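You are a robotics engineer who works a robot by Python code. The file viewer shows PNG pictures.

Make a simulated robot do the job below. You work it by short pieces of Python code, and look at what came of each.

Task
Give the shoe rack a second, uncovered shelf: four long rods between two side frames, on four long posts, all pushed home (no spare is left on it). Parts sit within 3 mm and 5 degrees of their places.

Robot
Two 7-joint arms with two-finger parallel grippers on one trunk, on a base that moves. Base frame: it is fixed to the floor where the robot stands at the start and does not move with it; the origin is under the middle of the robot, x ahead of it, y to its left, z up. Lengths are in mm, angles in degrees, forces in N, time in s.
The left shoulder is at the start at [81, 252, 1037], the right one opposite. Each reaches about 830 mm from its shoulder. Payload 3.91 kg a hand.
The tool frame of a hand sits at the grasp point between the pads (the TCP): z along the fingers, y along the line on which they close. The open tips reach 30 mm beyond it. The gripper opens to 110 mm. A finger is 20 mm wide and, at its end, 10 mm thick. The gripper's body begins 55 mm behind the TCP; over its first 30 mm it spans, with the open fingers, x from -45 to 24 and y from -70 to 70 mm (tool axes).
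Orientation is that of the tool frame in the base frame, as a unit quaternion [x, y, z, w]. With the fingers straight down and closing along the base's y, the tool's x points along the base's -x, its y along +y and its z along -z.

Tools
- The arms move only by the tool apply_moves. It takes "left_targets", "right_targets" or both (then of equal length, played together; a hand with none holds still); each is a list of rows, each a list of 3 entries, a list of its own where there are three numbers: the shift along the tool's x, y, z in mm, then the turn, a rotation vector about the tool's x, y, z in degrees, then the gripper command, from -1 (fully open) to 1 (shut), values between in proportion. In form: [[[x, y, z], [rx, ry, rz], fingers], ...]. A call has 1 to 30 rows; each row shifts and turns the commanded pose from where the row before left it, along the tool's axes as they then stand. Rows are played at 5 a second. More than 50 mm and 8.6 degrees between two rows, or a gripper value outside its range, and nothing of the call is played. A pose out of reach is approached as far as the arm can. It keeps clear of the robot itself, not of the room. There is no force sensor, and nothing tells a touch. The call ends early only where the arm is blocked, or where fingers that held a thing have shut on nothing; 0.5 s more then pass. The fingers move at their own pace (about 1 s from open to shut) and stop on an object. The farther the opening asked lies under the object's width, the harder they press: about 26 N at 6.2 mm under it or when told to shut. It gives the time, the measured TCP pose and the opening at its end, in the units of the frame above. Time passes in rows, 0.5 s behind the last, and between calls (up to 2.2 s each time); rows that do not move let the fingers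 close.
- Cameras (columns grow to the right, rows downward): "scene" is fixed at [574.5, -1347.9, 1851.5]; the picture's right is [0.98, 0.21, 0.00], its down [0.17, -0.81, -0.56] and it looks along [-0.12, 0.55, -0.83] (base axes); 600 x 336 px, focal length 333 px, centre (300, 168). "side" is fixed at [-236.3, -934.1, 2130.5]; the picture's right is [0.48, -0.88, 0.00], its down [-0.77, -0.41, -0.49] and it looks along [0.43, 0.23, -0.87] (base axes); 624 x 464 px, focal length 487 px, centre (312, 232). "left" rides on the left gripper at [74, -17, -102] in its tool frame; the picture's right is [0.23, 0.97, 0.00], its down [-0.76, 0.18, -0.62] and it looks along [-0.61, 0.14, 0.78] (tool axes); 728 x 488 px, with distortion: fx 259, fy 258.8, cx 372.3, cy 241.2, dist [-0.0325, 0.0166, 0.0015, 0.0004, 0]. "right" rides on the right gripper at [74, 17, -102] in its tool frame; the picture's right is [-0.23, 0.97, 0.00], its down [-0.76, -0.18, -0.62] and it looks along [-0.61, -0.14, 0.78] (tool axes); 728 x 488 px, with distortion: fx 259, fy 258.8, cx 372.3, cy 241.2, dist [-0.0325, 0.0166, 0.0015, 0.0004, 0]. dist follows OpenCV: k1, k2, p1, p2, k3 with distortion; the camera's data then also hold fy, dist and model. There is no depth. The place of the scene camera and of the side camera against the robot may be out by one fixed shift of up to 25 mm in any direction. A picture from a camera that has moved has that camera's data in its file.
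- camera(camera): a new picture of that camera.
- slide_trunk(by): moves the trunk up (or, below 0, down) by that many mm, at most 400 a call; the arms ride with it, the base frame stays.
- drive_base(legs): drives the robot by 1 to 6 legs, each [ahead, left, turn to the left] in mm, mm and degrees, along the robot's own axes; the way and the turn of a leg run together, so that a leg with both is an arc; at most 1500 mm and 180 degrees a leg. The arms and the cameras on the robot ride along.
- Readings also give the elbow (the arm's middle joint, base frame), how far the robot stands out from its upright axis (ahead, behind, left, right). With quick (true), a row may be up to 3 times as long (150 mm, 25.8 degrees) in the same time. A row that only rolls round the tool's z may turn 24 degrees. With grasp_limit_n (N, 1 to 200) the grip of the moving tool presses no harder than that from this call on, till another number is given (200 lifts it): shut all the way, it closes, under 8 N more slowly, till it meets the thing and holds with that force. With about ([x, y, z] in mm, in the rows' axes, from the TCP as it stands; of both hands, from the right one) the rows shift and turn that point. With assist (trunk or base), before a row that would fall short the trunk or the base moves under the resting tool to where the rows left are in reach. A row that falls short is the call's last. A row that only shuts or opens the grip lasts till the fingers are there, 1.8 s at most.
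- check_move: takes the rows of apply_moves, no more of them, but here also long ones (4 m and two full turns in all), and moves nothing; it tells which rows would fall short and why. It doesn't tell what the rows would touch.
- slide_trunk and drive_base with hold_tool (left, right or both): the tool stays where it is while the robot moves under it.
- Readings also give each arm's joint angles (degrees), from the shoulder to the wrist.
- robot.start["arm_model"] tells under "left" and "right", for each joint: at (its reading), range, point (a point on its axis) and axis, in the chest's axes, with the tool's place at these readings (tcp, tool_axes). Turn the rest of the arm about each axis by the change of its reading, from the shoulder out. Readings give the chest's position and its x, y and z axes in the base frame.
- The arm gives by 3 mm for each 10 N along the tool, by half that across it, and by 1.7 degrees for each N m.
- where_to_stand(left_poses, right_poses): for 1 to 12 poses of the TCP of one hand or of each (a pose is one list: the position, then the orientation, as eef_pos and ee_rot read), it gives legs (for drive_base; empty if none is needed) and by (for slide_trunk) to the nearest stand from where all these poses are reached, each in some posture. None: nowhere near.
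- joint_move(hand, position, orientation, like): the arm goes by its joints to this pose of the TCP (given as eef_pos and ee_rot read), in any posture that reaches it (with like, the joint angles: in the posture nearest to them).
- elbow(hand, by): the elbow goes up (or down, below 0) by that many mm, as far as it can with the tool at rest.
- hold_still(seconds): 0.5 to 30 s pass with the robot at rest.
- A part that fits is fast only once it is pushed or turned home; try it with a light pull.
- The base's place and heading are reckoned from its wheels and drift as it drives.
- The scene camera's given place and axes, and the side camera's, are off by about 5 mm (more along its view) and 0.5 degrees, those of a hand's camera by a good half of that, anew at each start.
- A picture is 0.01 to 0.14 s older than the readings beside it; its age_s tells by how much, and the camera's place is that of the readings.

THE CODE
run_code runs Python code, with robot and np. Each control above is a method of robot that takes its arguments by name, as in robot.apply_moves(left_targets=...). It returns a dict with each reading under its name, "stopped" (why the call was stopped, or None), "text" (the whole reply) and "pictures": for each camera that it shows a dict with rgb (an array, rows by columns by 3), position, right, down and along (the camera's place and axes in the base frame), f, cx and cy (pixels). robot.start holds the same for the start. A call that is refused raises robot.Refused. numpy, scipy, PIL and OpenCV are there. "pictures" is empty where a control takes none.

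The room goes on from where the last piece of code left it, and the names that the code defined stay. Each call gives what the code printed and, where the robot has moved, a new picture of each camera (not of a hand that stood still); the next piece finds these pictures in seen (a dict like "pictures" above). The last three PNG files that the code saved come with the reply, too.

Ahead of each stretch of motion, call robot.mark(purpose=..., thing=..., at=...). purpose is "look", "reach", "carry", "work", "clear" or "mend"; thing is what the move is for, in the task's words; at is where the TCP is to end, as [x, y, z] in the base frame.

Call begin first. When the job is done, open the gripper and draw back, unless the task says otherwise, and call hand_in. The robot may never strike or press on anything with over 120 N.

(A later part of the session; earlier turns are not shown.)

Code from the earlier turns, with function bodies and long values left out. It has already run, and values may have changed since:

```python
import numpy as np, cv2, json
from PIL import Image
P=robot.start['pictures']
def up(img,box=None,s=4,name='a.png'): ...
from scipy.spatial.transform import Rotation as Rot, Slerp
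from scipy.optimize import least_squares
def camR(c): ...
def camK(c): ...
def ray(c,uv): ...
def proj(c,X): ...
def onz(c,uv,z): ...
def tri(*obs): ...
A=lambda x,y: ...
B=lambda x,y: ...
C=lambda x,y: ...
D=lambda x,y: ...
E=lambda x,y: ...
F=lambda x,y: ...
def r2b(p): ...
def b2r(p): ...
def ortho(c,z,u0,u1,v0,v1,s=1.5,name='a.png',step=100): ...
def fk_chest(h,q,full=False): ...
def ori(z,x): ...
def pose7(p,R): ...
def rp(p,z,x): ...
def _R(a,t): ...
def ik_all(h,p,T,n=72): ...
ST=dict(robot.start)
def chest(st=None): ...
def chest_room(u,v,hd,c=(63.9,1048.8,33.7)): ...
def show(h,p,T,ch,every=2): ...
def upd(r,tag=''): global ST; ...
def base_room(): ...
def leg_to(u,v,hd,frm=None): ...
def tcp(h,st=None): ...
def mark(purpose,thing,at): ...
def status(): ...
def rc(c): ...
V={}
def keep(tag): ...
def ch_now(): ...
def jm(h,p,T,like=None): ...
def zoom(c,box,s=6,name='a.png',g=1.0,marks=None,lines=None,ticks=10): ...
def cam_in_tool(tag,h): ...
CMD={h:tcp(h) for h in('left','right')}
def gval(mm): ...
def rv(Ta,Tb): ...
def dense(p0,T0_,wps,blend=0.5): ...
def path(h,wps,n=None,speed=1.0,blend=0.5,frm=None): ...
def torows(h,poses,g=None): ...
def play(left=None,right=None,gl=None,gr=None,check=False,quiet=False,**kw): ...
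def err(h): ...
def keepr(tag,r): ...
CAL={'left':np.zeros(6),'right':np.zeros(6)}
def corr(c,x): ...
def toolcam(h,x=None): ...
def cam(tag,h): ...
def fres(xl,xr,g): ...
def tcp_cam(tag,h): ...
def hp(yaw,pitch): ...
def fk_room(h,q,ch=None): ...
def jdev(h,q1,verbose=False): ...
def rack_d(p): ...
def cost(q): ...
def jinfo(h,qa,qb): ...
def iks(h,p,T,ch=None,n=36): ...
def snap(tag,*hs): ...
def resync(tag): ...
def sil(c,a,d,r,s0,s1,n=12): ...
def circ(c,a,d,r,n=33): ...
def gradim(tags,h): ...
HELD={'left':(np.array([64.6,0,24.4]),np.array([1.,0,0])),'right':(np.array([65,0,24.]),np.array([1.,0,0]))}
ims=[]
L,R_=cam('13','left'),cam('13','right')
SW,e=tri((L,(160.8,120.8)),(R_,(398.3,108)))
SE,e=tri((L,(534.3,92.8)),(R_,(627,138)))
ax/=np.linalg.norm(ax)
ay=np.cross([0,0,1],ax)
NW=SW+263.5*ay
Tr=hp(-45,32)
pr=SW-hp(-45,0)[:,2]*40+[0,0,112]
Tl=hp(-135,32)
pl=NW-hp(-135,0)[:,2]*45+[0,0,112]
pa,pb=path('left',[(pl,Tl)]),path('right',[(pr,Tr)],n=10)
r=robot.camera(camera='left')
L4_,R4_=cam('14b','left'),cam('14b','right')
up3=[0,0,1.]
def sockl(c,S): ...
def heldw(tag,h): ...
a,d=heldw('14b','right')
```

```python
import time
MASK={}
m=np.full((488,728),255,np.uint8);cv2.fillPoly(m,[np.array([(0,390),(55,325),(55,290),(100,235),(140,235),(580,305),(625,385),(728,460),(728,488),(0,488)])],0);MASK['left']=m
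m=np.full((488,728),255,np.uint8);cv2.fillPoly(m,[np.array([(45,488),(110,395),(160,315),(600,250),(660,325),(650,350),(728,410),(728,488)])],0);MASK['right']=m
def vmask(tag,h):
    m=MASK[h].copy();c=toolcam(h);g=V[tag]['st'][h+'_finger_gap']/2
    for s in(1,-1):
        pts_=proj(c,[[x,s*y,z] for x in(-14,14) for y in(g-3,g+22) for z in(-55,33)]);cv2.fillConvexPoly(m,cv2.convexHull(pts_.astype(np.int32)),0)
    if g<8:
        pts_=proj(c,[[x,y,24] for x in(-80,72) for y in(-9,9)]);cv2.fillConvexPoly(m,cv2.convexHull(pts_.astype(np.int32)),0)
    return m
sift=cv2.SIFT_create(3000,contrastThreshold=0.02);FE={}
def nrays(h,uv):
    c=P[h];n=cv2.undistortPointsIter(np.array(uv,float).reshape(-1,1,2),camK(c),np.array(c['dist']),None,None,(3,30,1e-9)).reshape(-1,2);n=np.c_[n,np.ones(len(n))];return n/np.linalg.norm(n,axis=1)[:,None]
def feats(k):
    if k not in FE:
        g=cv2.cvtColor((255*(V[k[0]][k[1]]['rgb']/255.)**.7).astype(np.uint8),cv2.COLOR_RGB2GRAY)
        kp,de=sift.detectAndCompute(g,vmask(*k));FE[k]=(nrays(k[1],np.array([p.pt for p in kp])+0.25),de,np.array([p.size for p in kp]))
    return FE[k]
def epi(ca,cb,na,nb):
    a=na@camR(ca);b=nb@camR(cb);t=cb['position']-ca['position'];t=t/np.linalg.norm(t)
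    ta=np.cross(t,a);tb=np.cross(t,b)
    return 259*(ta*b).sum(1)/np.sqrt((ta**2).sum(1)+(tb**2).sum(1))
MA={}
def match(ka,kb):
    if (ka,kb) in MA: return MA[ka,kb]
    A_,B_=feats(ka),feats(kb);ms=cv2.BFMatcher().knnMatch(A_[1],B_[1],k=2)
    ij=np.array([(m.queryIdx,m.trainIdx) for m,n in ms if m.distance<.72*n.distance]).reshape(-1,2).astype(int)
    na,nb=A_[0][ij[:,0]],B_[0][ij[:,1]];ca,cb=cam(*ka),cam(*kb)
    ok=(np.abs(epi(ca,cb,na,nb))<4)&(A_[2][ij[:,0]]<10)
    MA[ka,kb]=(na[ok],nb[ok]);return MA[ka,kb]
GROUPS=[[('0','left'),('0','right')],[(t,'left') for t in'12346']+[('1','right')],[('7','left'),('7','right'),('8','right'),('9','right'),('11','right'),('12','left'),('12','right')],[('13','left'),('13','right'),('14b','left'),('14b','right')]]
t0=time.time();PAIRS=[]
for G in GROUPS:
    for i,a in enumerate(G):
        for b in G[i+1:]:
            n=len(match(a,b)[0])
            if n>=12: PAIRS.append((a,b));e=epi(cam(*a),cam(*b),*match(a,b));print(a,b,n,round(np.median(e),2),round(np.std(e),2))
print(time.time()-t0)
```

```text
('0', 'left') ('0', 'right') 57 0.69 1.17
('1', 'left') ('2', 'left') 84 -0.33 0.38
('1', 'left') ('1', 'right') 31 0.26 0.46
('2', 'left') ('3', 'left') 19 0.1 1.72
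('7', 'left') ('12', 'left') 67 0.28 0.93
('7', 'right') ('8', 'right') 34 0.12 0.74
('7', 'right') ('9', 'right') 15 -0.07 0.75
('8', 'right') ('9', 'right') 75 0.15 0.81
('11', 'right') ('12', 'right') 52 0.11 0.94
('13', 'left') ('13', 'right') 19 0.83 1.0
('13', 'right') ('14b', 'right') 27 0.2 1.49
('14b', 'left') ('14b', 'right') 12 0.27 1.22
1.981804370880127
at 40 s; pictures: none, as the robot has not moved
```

```python
def pj(c,X):
    Y=(np.atleast_2d(X)-c['position'])@camR(c).T;x=Y[:,0]/Y[:,2];y=Y[:,1]/Y[:,2];r2=x*x+y*y;k=1-.0325*r2+.0166*r2*r2
    return np.stack([259*(x*k+2*.0015*x*y+.0004*(r2+2*x*x))+372.3,258.8*(y*k+.0015*(r2+2*y*y)+2*.0004*x*y)+241.2],1)
OBS={'SW':[('13','left',(160.8,120.8)),('13','right',(398.3,108)),('14b','right',(343,51.5)),('14b','left',(483,163.3))],
'SE':[('13','left',(534.3,92.8)),('13','right',(627,138))],
'rtip14':[('14b','left',(441.3,187)),('14b','right',(335,84.5))],
'kp2a':[('1','left',(388.8,141)),('2','left',(231.5,106.5)),('3','left',(383.3,128.7)),('4','left',(402.3,74))],
'paper':[('1','left',(415.3,130.3)),('2','left',(284,78.3)),('3','left',(478,78.3))],
'kp1a':[('8','right',(398.6,99.7)),('9','right',(337.7,83.3))]}
HO={'left':[(401.8,73),(373,184)],'right':[(335,84.5),(365.3,192.5)]}
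def BA(extra=None,verbose=True,nfev=12):
    views=sorted({k for pr_ in PAIRS for k in pr_}|{(t,h) for o in OBS.values() for t,h,_ in o});names=list(OBS)
    X0=np.concatenate([tri(*[(cam(t,h),uv) for t,h,uv in OBS[n]])[0] for n in names])
    nv=len(views)
    def unpack(x):
        cal={'left':x[:6],'right':x[6:12]}
        cs={k:corr(corr(V[k[0]][k[1]],cal[k[1]]),x[15+6*i:21+6*i]) for i,k in enumerate(views)}
        return cal,cs,dict(zip(names,x[15+6*nv:].reshape(-1,3)))
    def res(x):
        cal,cs,X=unpack(x);out=[fres(x[:6],x[6:12],x[12:15])*.8,(x[15:15+6*nv].reshape(-1,6)/[.5,.5,.5,.1,.1,.1]).ravel()]
        for a,b in PAIRS:
            e=epi(cs[a],cs[b],*match(a,b))/.5;out.append(np.sign(e)*np.sqrt(2*np.log1p(e*e/2)))
        for n in names:
            for t,h,uv in OBS[n]: out.append((pj(cs[t,h],X[n])[0]-uv)/.5)
        for h in HO:
            for uv in HO[h]: out.append([onz(toolcam(h,cal[h]),uv,24.5)[1]/.3])
        if extra: out.append(extra(X))
        return np.concatenate(out)
    s=least_squares(res,np.r_[CAL['left'],CAL['right'],.9,-.3,0,np.zeros(6*nv),X0],max_nfev=nfev)
    sd_=np.sqrt(np.diag(np.linalg.inv(s.jac.T@s.jac)));cal,cs,X=unpack(s.x)
    if verbose:
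        print('cost',s.cost,len(s.fun));print(np.round(s.x[:15],2).tolist());print(np.round(sd_[:15],2).tolist())
        print('view sd',np.round(s.x[15:15+6*nv].reshape(-1,6).std(0),2).tolist())
        for i,n in enumerate(names): print(n,X[n],sd_[15+6*nv+3*i:18+6*nv+3*i],[np.round(pj(cs[t,h],X[n])[0]-uv,1).tolist() for t,h,uv in OBS[n]])
    return cal,cs,X
t0=time.time()
cal,cs,X=BA(lambda X:[(X['SW'][2]-X['SE'][2])/.5,(X['kp2a'][2]-X['kp1a'][2])/.5]);print(time.time()-t0)
CAL.update({h:cal[h].copy() for h in cal})
p,T=tcp_cam('14b','right');print('tip in tool',T.T@(X['rtip14']-p))
print('NW',onz(cs['14b','left'],(391.8,41.7),X['SW'][2]))
for h in HO: print(h,toolcam(h)['position'],[onz(toolcam(h),uv,24.5) for uv in HO[h]])
```

```text
cost 223.24463813870494 683
[2.15, 0.21, 3.27, -0.13, 0.02, 0.02, 1.5, -3.38, 1.74, 0.12, -0.11, 0.06, 0.89, -0.26, -0.56]
[0.29, 0.43, 0.69, 0.1, 0.1, 0.07, 0.3, 0.43, 0.69, 0.09, 0.1, 0.08, 0.17, 0.09, 0.54]
view sd [0.19, 0.23, 0.16, 0.05, 0.04, 0.04]
SW [  54.9 -906.6  917.8] [0.7 1.  0.8] [[0.0, 0.5], [-0.1, 0.4], [0.1, -0.3], [-0.0, 0.0]]
SE [ 679.6 -941.3  917.9] [1.1 1.4 0.9] [[0.0, -0.1], [-0.1, 0.0]]
rtip14 [  16.5 -867.1  963.4] [0.7 1.1 0.7] [[-0.2, -0.8], [0.1, 0.2]]
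kp2a [931.2 -82.4 585. ] [0.6 0.4 1.5] [[0.4, -0.3], [0.4, -0.1], [-0.1, 0.2], [-0.2, -0.0]]
paper [890.8 -25.8 588.1] [0.6 0.6 1.5] [[0.0, -0.4], [-0.0, 0.1], [0.0, 0.0]]
kp1a [ 732.2 -100.2  584.8] [0.6 0.5 1.6] [[0.8, -0.2], [-0.4, 0.2]]
6.612790107727051
tip in tool [64.   0.7 24.3]
NW [  69.  -640.1  917.8]
left [ 71.9 -14.6 -99.9] [array([63.3, -0.2, 24.5]), array([12.3, -0.2, 24.5])]
right [ 74.8  19.  -98.8] [array([63.7,  0.4, 24.5]), array([12.3,  0.3, 24.5])]
at 40 s; pictures: none, as the robot has not moved
```

```python
HELD={'left':(np.array([63.3,-0.2,24.5]),np.array([1.,0,0])),'right':(np.array([63.8,0.4,24.4]),np.array([1.,0,0]))}
SW=X['SW'].copy();SE=X['SE'].copy();NW=onz(cs['14b','left'],(391.8,41.7),SW[2])
def tcp_best(tag,h):
    p1,T1_=tcp_cam(tag,h);p2,T2_=tcp(h,V[tag]['st']);return (p1+p2)/2,Rot.from_matrix([T1_,T2_]).mean().as_matrix()
for h in('left','right'): CMD[h]=tcp_best('14b',h)
Tr=hp(-45,0);pr=SW+[0,0,6]-Tr@HELD['right'][0]
mark('carry','long post',pr)
play(right=path('right',[(pr+[0,0,18],Tr),(pr,Tr)],speed=.8))
snap('15')
def viewins(tag,h,S,boxes,r=6,name='a.png',s=12,g=.55):
    a,d=heldw(tag,h);print('tip-socket',a-S,'dir',np.round(d,3).tolist());ims=[]
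    for hh,w in boxes:
        c=cam(tag,hh);u,v=pj(c,(a+S)/2)[0];u,v=int(u),int(v)
        ims.append(zoom(c,(u-w,v-w,u+w,v+w),720/(2*w),None,g,lines=sockl(c,S)+sil(c,a,d,r,-40,0)+[circ(c,a,d,r)]))
    Image.fromarray(np.hstack(ims)).save(name)
viewins('15','right',SW,[('right',36),('left',18)])
```

```text
right t 42.3 at [  38.4 -889.9  986.4] err [ 1.  -0.3 -1.2] rot [-0.12, -0.64, -0.18] gap 11.1 q [ 59.  16. -13.  55. 107. -46. -85.] elb [ -80. -446.  989.]
tip-socket [ 2.3 -1.6  4.7] dir [0.008, -0.001, -1.0]
at 42 s; pictures: scene, right, side, a.png
```

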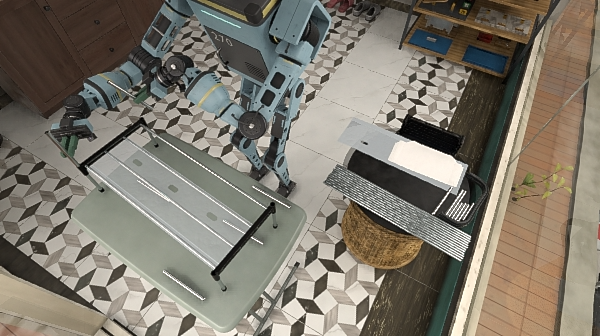

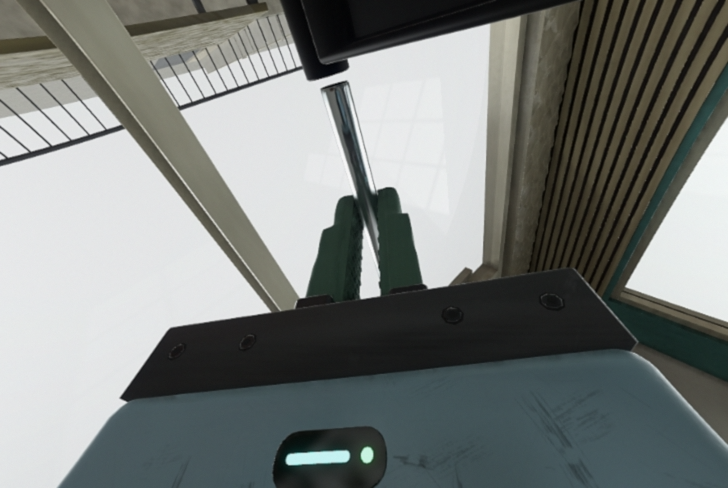

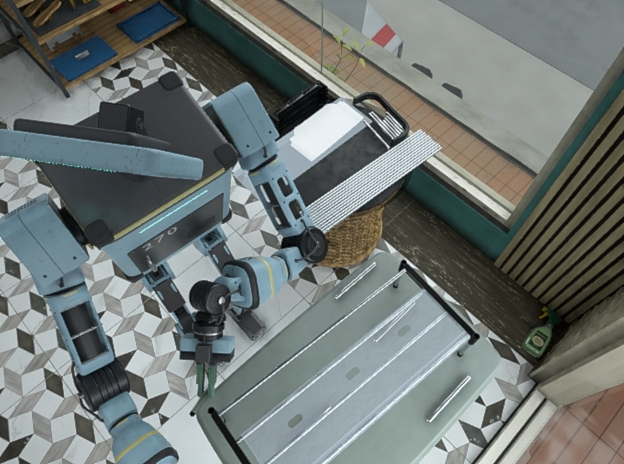

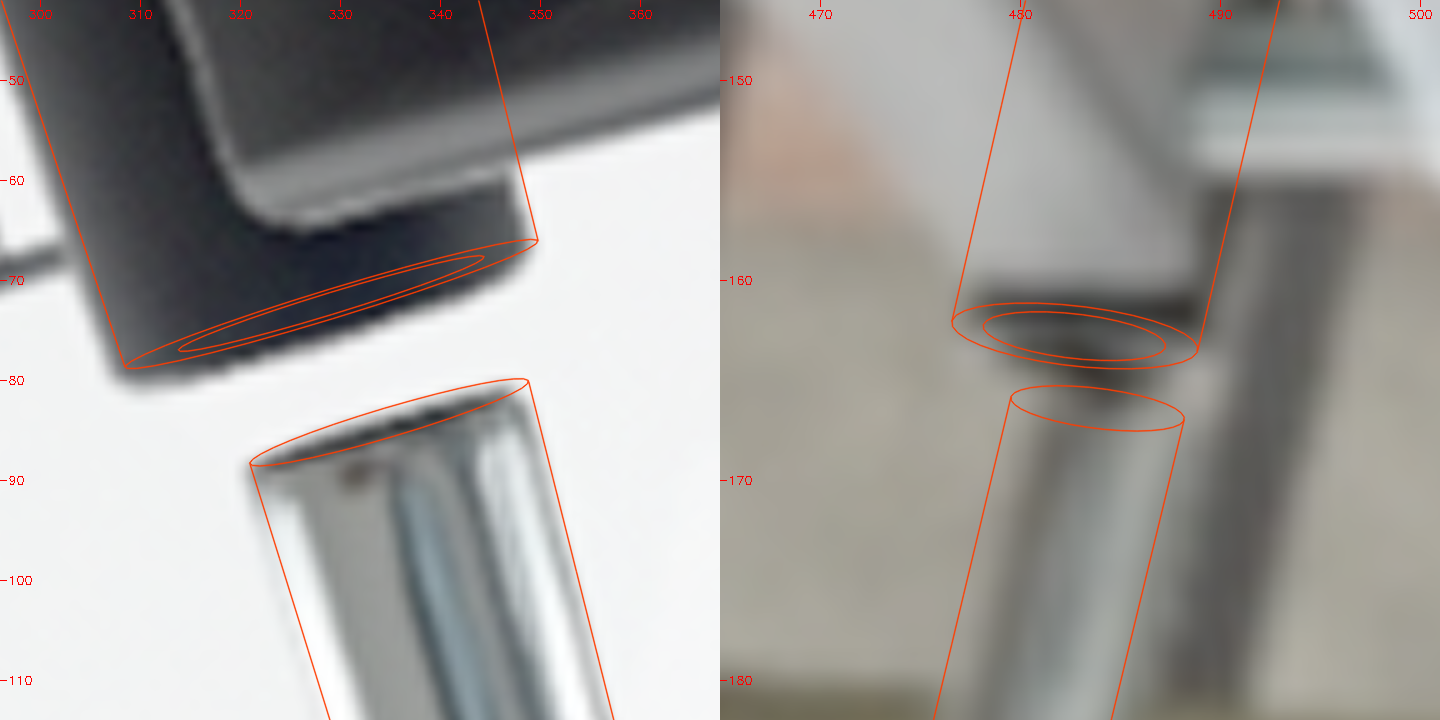

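```python
def rel(h,*ds,g=None,**kw):
    p,T=CMD[h];ps=[]
    for d in ds: p=p+np.array(d,float);ps.append((p,T))
    return play(**{h:ps,('gl' if h=='left' else 'gr'):g},**kw)
mark('work','long post',CMD['right'][0]+[-2.6,1.3,-30])
rel('right',[-2.6,1.3,0],[0,0,-2],[0,0,-4],[0,0,-4])
snap('16');viewins('16','right',SW,[('right',36),('left',18)])
```

```text
right t 43.5 at [  37.5 -888.8  976.5] err [ 2.7 -0.5 -1.1] rot [0.02, -0.33, -0.12] gap 11.1 q [ 59.  16. -12.  53. 108. -47. -86.] elb [ -77. -447.  992.]
tip-socket [ 0.4  1.  -4.5] dir [0.006, 0.004, -1.0]
at 44 s; pictures: scene, right, side, a.png
```

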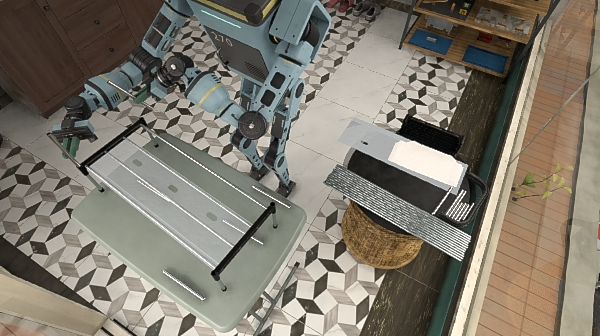

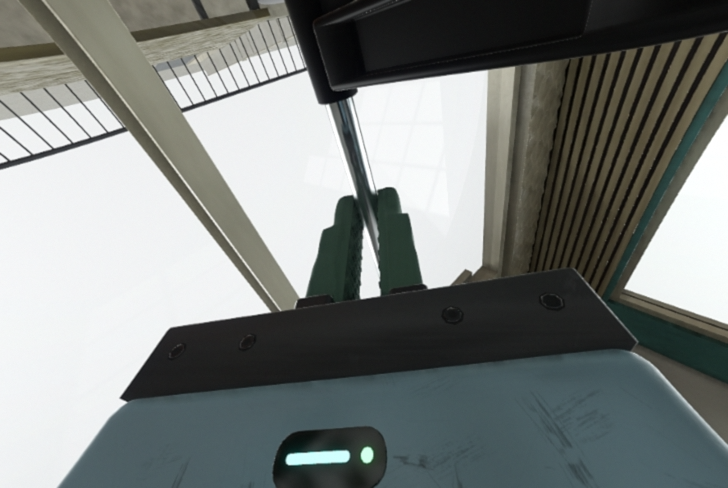

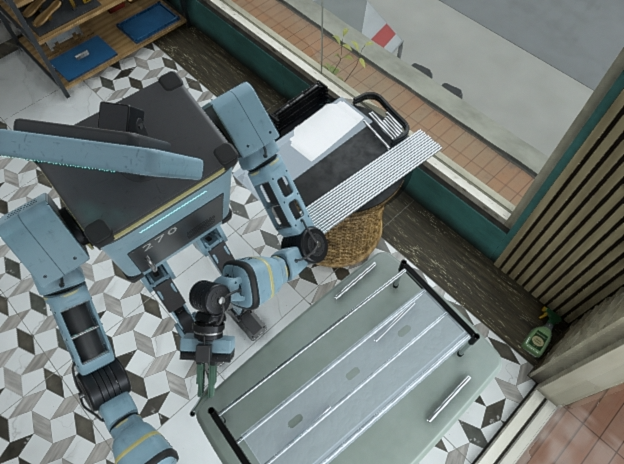

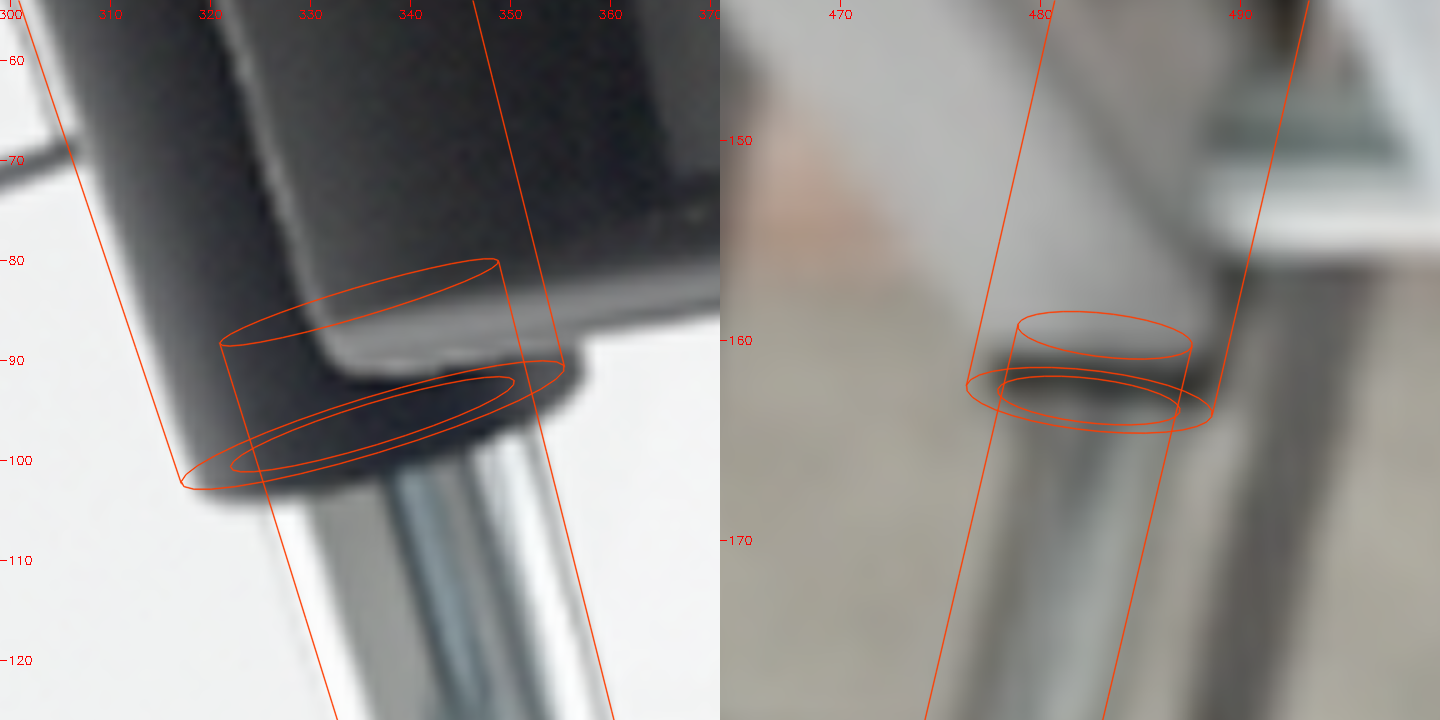

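```python
for i,dz in enumerate((10,6)):
    rel('right',[0,0,-dz/2],[0,0,-dz/2]);t='17_%d'%i;snap(t)
    p,T=tcp_best(t,'right');lag=p[2]-CMD['right'][0][2];print('depth',(SW-p-T@HELD['right'][0]),'lag',round(lag,1))
    if lag>2.5: break
ims=[]
for tt in ('16','17_0',t):
    c=cam(tt,'left');a,d=heldw(tt,'right');ims.append(zoom(c,(435,140,505,290),6,None,.7,lines=sockl(c,SW)+[circ(c,a-173*d,d,6)]))
Image.fromarray(np.hstack(ims)).save('a.png')
```

```text
right t 45.5 at [  36.5 -889.4  967. ] err [ 1.7 -1.1 -0.6] rot [0.08, -0.43, -0.0] gap 11.1 q [ 59.  15. -12.  51. 108. -48. -88.] elb [ -73. -451.  989.]
depth [ 0.1 -0.9 14.1] lag -0.2
right t 46.3 at [  35.6 -889.7  961.7] err [ 0.8 -1.4  0.1] rot [0.02, -0.33, -0.12] gap 11.1 q [ 59.  15. -11.  50. 109. -48. -90.] elb [ -69. -450.  990.]
depth [ 1.3  0.2 19.9] lag 0.0
at 46 s; pictures: scene, right, side, a.png
```

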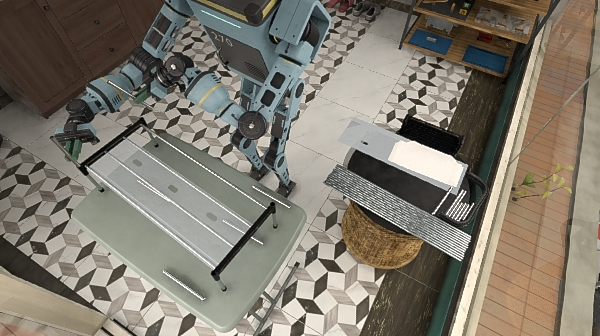

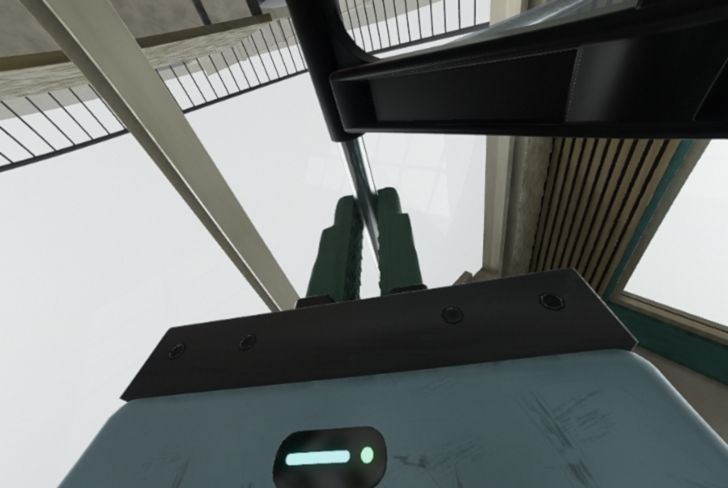

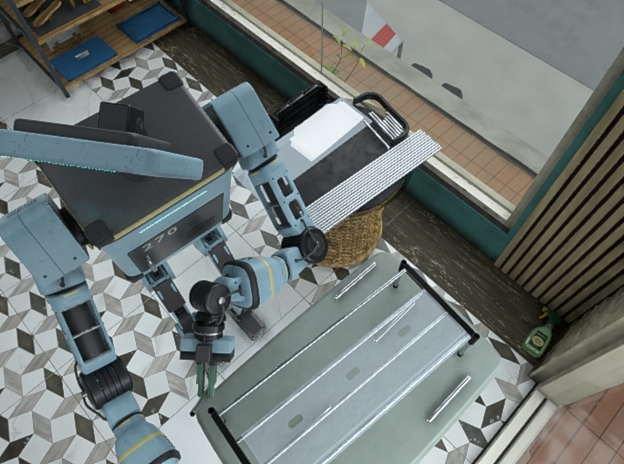

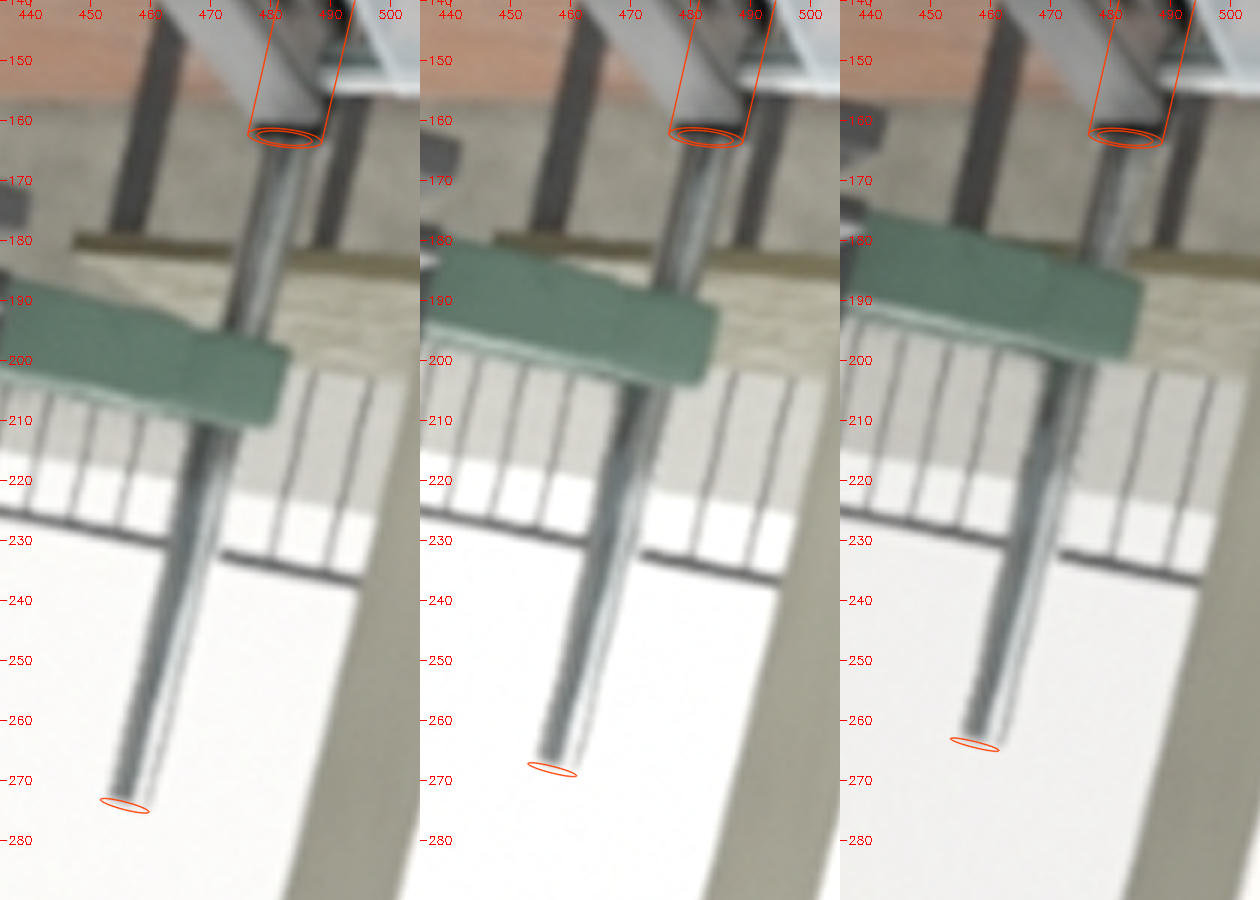

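```python
tags=['17_1']
for i,dz in enumerate((6,5)):
    rel('right',[0,0,-dz/2],[0,0,-dz/2]);t='18_%d'%i;snap(t);tags.append(t)
    p,T=tcp_best(t,'right');lag=p[2]-CMD['right'][0][2];print('depth',(SW-p-T@HELD['right'][0]),'lag',round(lag,1))
    if lag>3.5: break
ims=[]
for tt in tags:
    c=cam(tt,'left');a,d=heldw(tt,'right');ims.append(zoom(c,(435,140,505,290),6,None,.7,lines=sockl(c,SW)+[circ(c,a-173*d,d,6)]))
Image.fromarray(np.hstack(ims)).save('a.png')
Image.fromarray(np.hstack([zoom(V[tt]['right'],(320,110,400,200),6,None,.6) for tt in tags])).save('b.png')
```

```text
right t 47.0 at [  37.7 -890.2  957.6] err [ 2.9 -1.9  2. ] rot [-0.19, -0.54, 0.06] gap 11.1 q [ 59.  14. -10.  48. 109. -49. -92.] elb [ -68. -451.  988.]
depth [-0.3  0.8 24.1] lag 1.7
right t 47.8 at [  37.2 -890.   957.4] err [ 2.4 -1.7  6.8] rot [-0.66, -0.87, -0.05] gap 11.1 q [ 59.  14. -10.  48. 110. -49. -93.] elb [ -64. -452.  989.]
depth [-0.3  1.1 23.9] lag 6.6
at 48 s; pictures: scene, right, side, a.png, b.png
```

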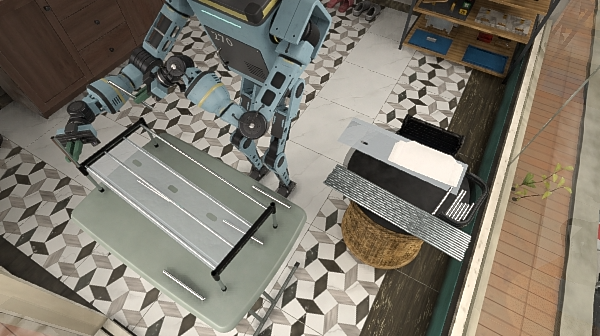

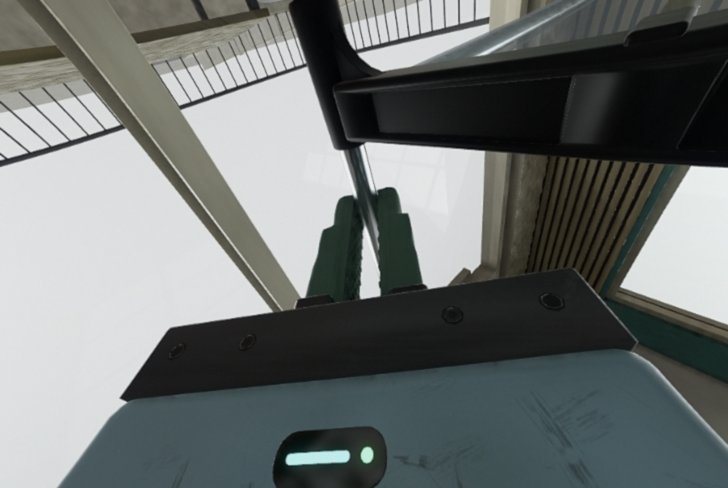

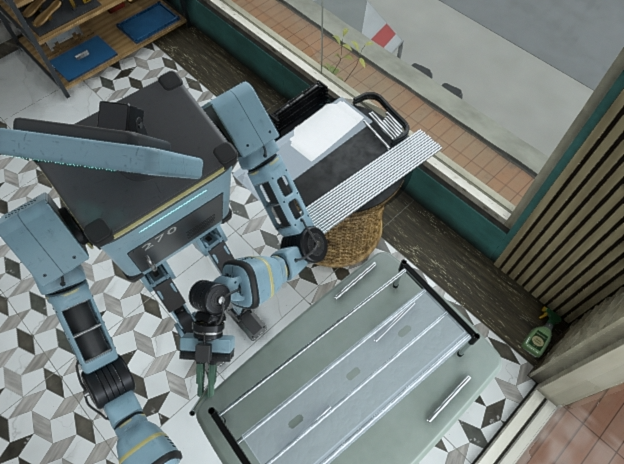

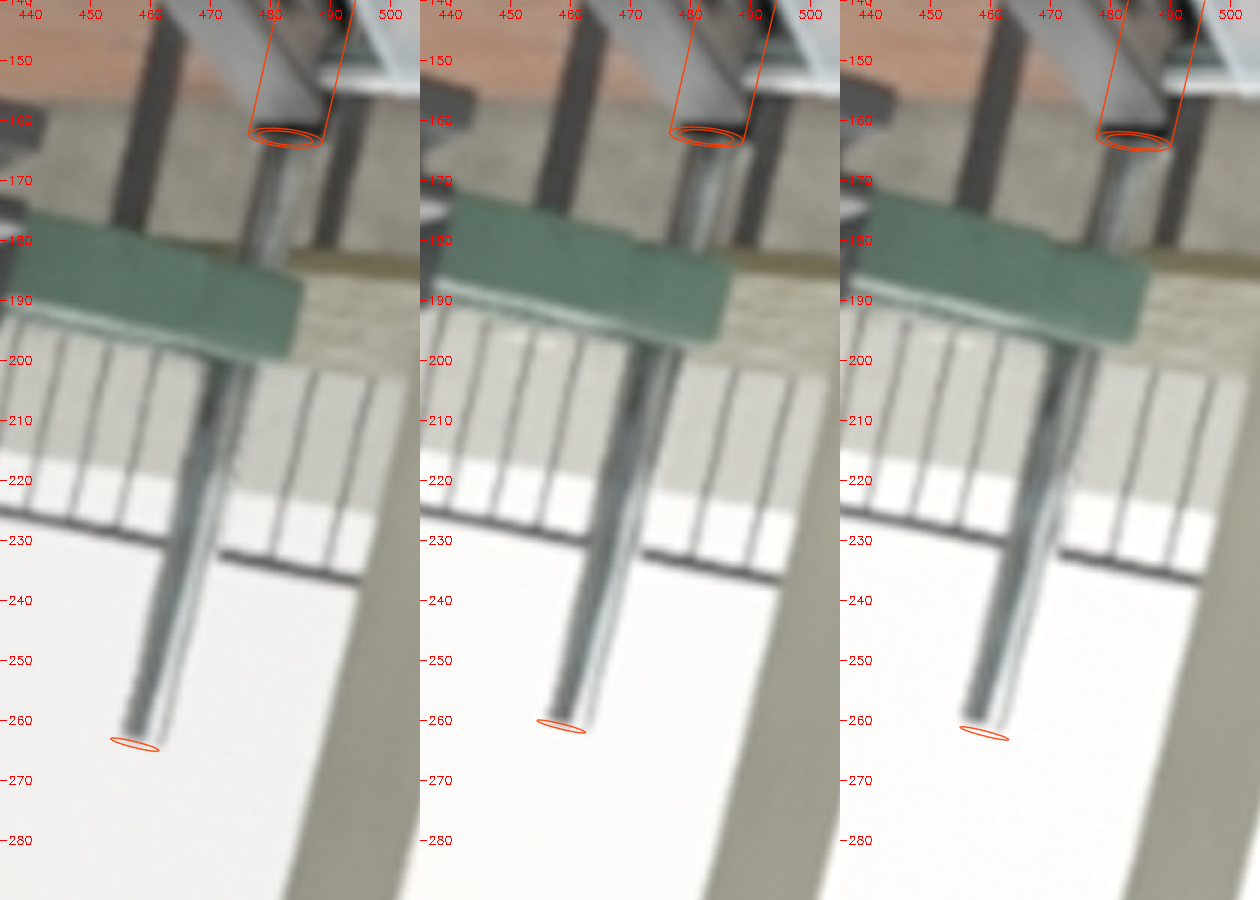

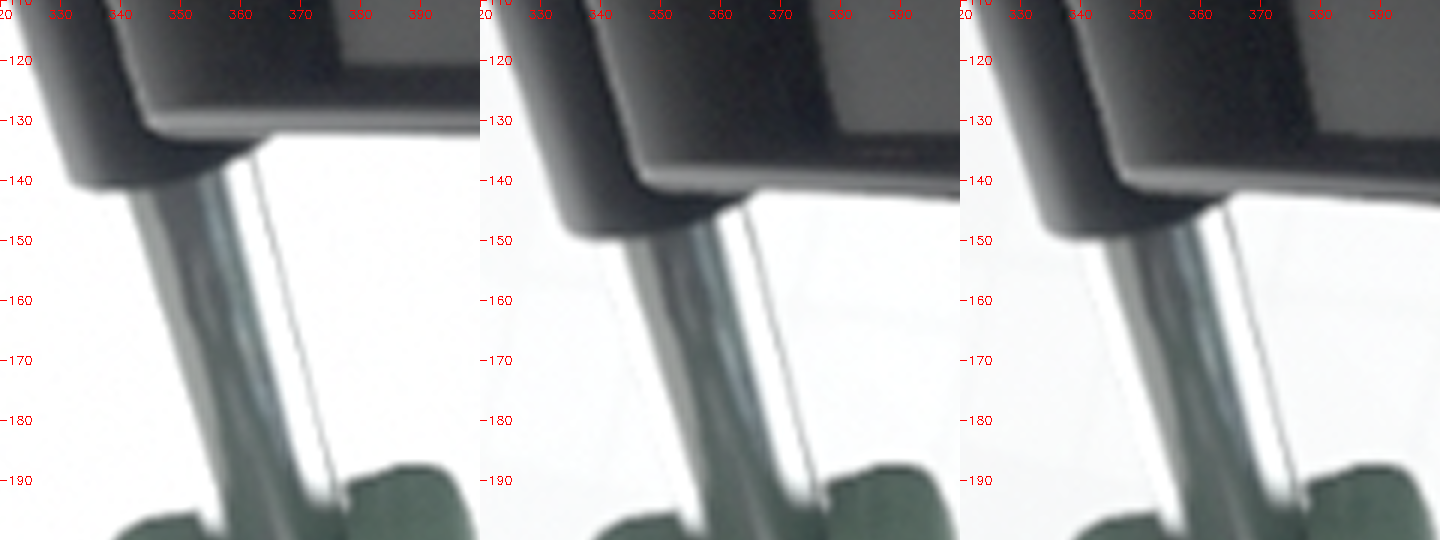

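```python
mark('work','long post',CMD['right'][0]+[0,0,10])
rel('right',[0,0,6],[0,0,4.5]);snap('19');tags=['18_1','19']
p,T=tcp_best('19','right');print('depth',(SW-p-T@HELD['right'][0]))
Image.fromarray(np.hstack([zoom(V[tt]['right'],(320,110,400,200),6,None,.6) for tt in tags]+[zoom(V[tt]['left'],(460,140,505,200),9,None,.6) for tt in tags])).save('b.png')
```

```text
right t 48.7 at [  36.3 -890.7  959.9] err [ 1.5 -2.4 -1.2] rot [0.03, -0.25, -0.07] gap 11.1 q [ 59.  14. -11.  50. 108. -49. -90.] elb [ -70. -447.  989.]
depth [ 1.2  0.4 21.7]
at 49 s; pictures: scene, right, side, b.png
```

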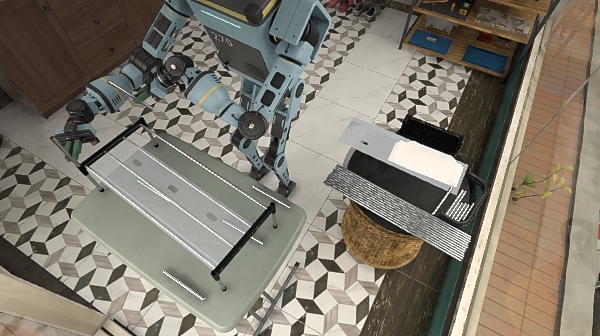

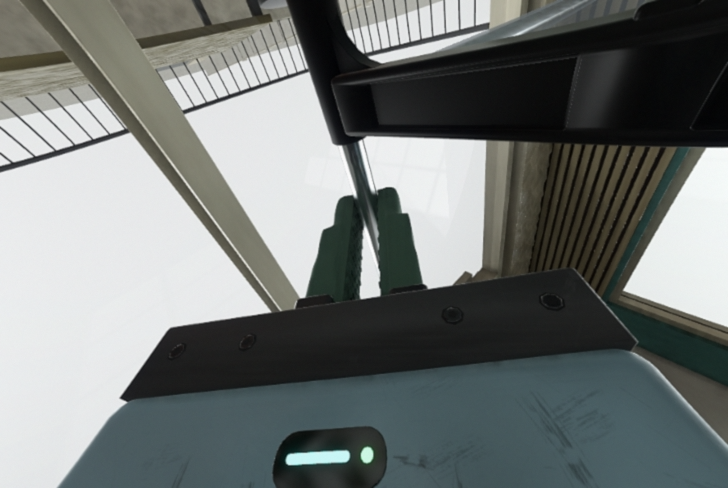

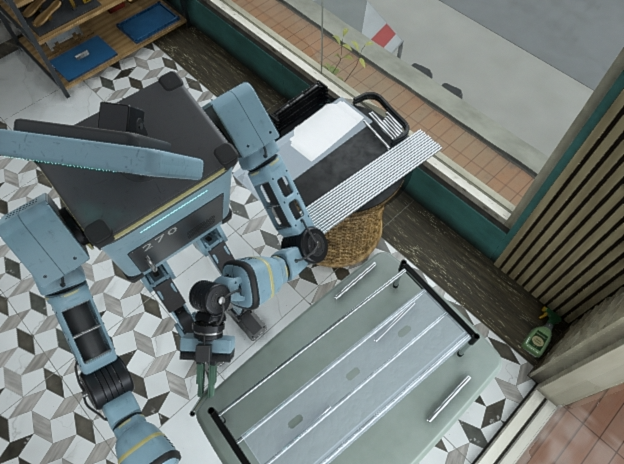

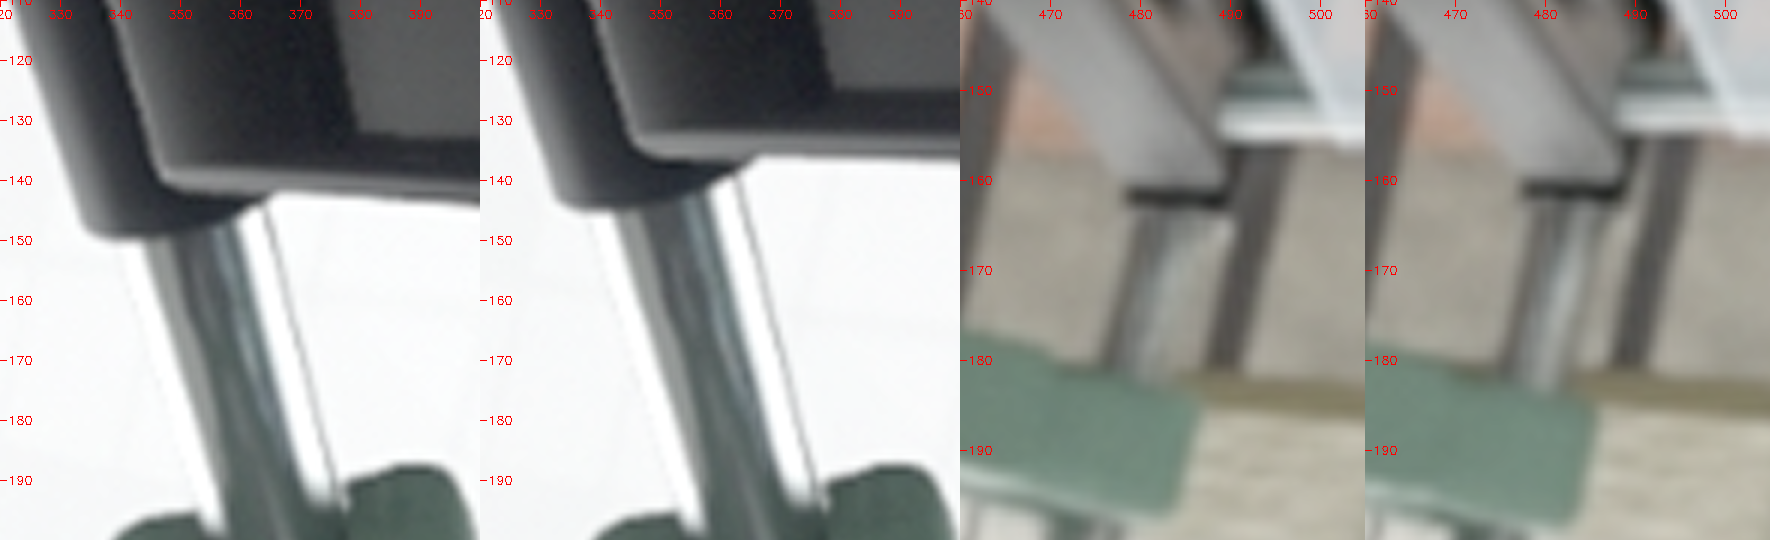

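```python
c=cam('13','right');c2=cam('14b','left')
def tick(c,S,zs): return [circ(c,S-[0,0,z],up3,8.5) for z in zs]
Image.fromarray(np.hstack([zoom(c,(365,0,415,120),10,None,.5,lines=tick(c,SW,[0,60,150,165])),zoom(c2,(480,30,530,150),10,None,.5,lines=tick(c2,SW,[0,60,150,165]))])).save('a.png')
c=cam('11','right');zoom(c,(280,0,560,130),5,'b.png',.7)
c=cam('19','right');zoom(c,(260,0,728,200),3.2,'c.png',.45,lines=tick(c,SW,[0,60]),ticks=20)
```

```text
at 49 s; pictures: a.png, b.png, c.png
```

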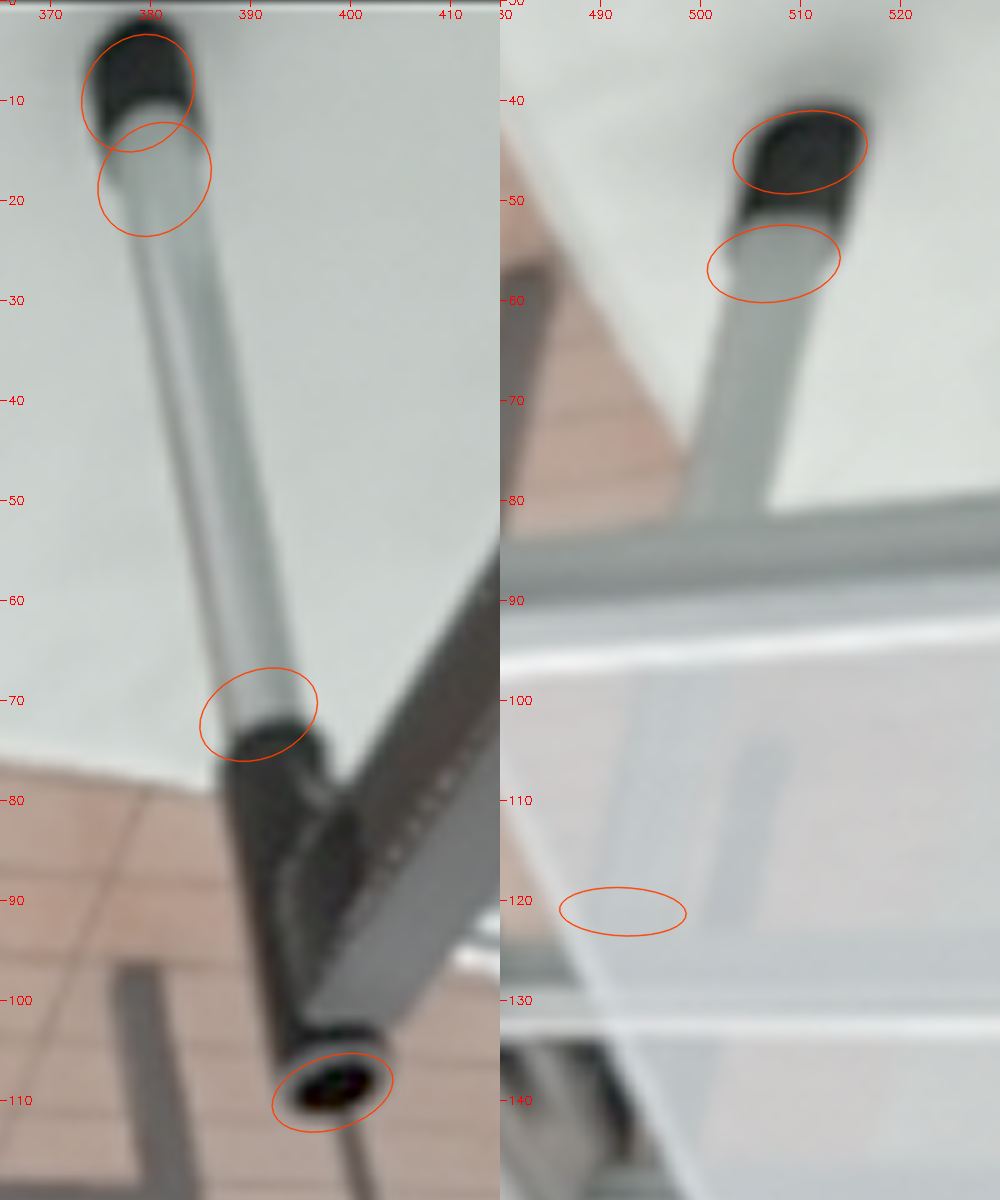

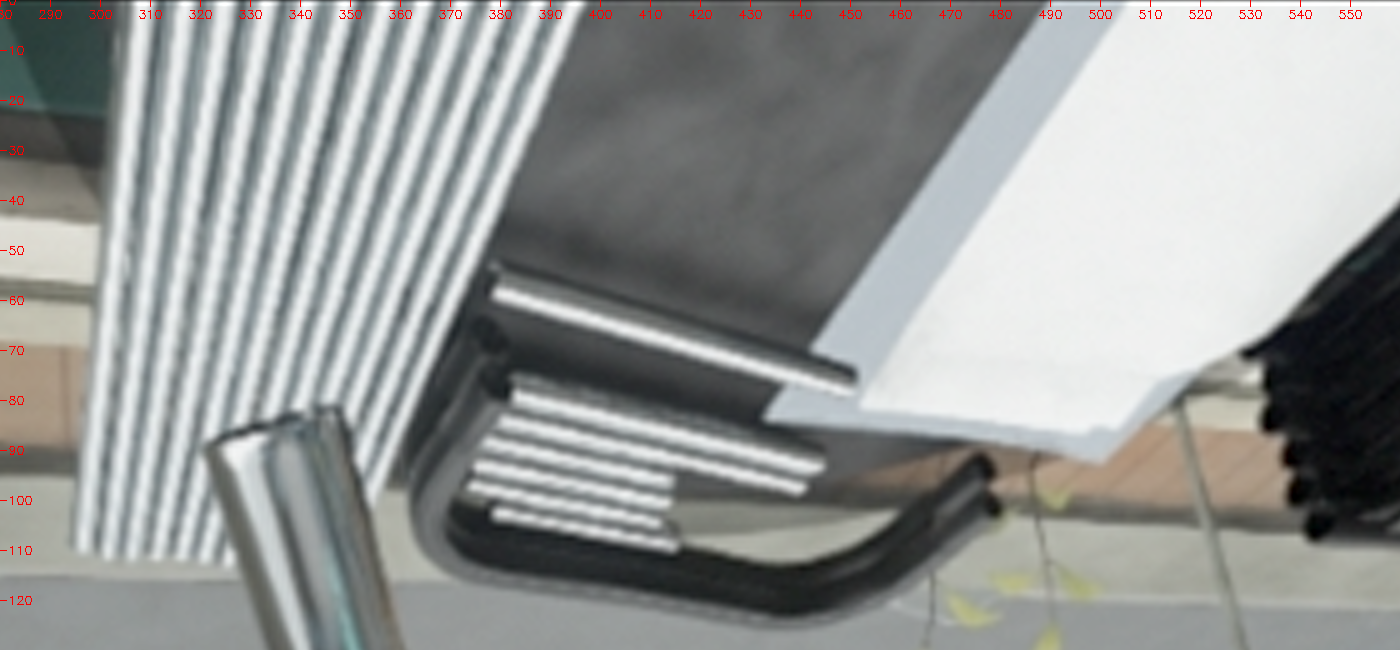

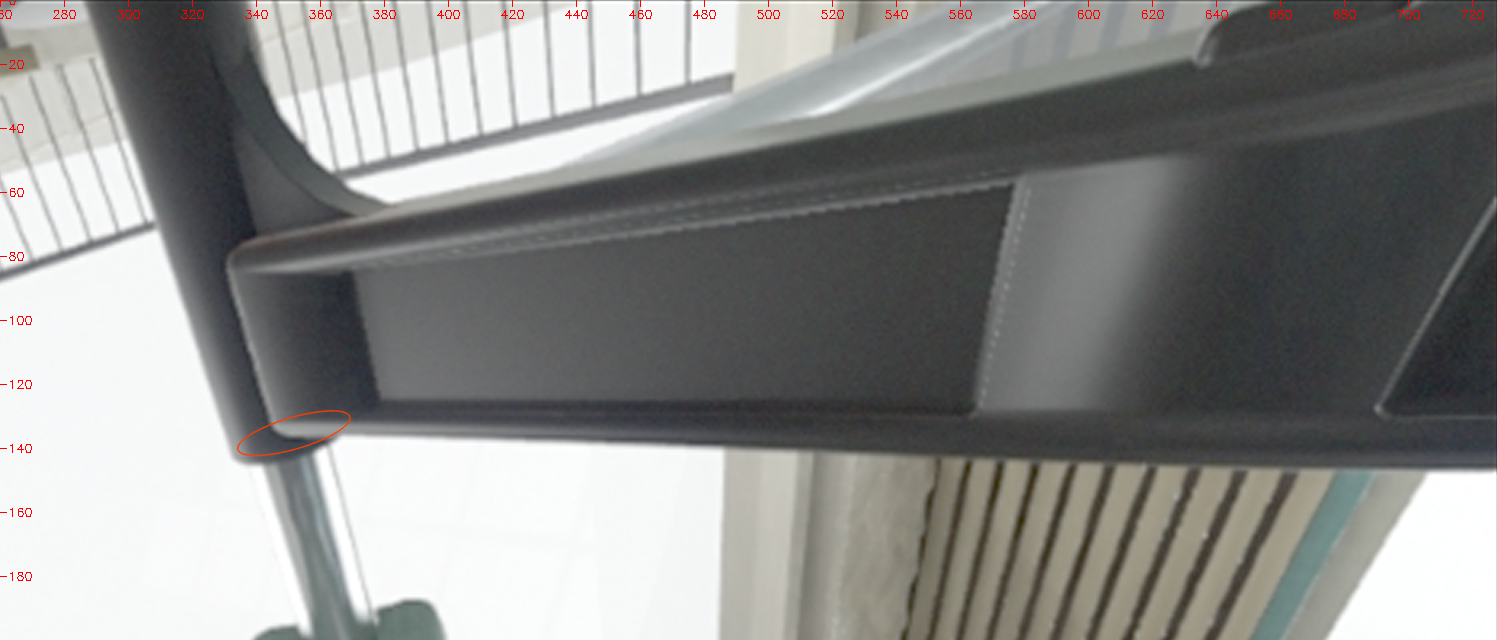

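```python
mark('work','long post',CMD['right'][0]+[0,0,-3])
rel('right',[0,0,-5],[0,0,-5],[0,0,-4.5]);snap('20')
p,T=tcp_best('20','right');print('depth',(SW-p-T@HELD['right'][0]))
rel('right',[0,0,6],[0,0,5],[0,0,3]);snap('21');tags=['18_1','20','21']
p,T=tcp_best('21','right');print('depth',(SW-p-T@HELD['right'][0]))
Image.fromarray(np.hstack([zoom(V[tt]['right'],(320,110,400,200),6,None,.6) for tt in tags])).save('a.png')
Image.fromarray(np.hstack([zoom(V[tt]['left'],(440,140,505,275),7,None,.6) for tt in tags])).save('b.png')
```

```text
right t 49.7 at [  36.8 -889.7  956.1] err [ 2.  -1.4  9.5] rot [-1.02, -1.04, -0.0] gap 11.1 q [ 59.  13.  -9.  47. 110. -50. -94.] elb [ -63. -456.  989.]
depth [-0.8  0.8 24.3]
right t 50.7 at [  36.9 -890.3  961. ] err [ 2.1 -2.1  0.4] rot [0.03, -0.25, -0.07] gap 11.1 q [ 59.  14. -10.  50. 108. -48. -90.] elb [ -68. -448.  989.]
depth [-0.1  0.4 20.6]
at 51 s; pictures: scene, side, a.png, b.png
```

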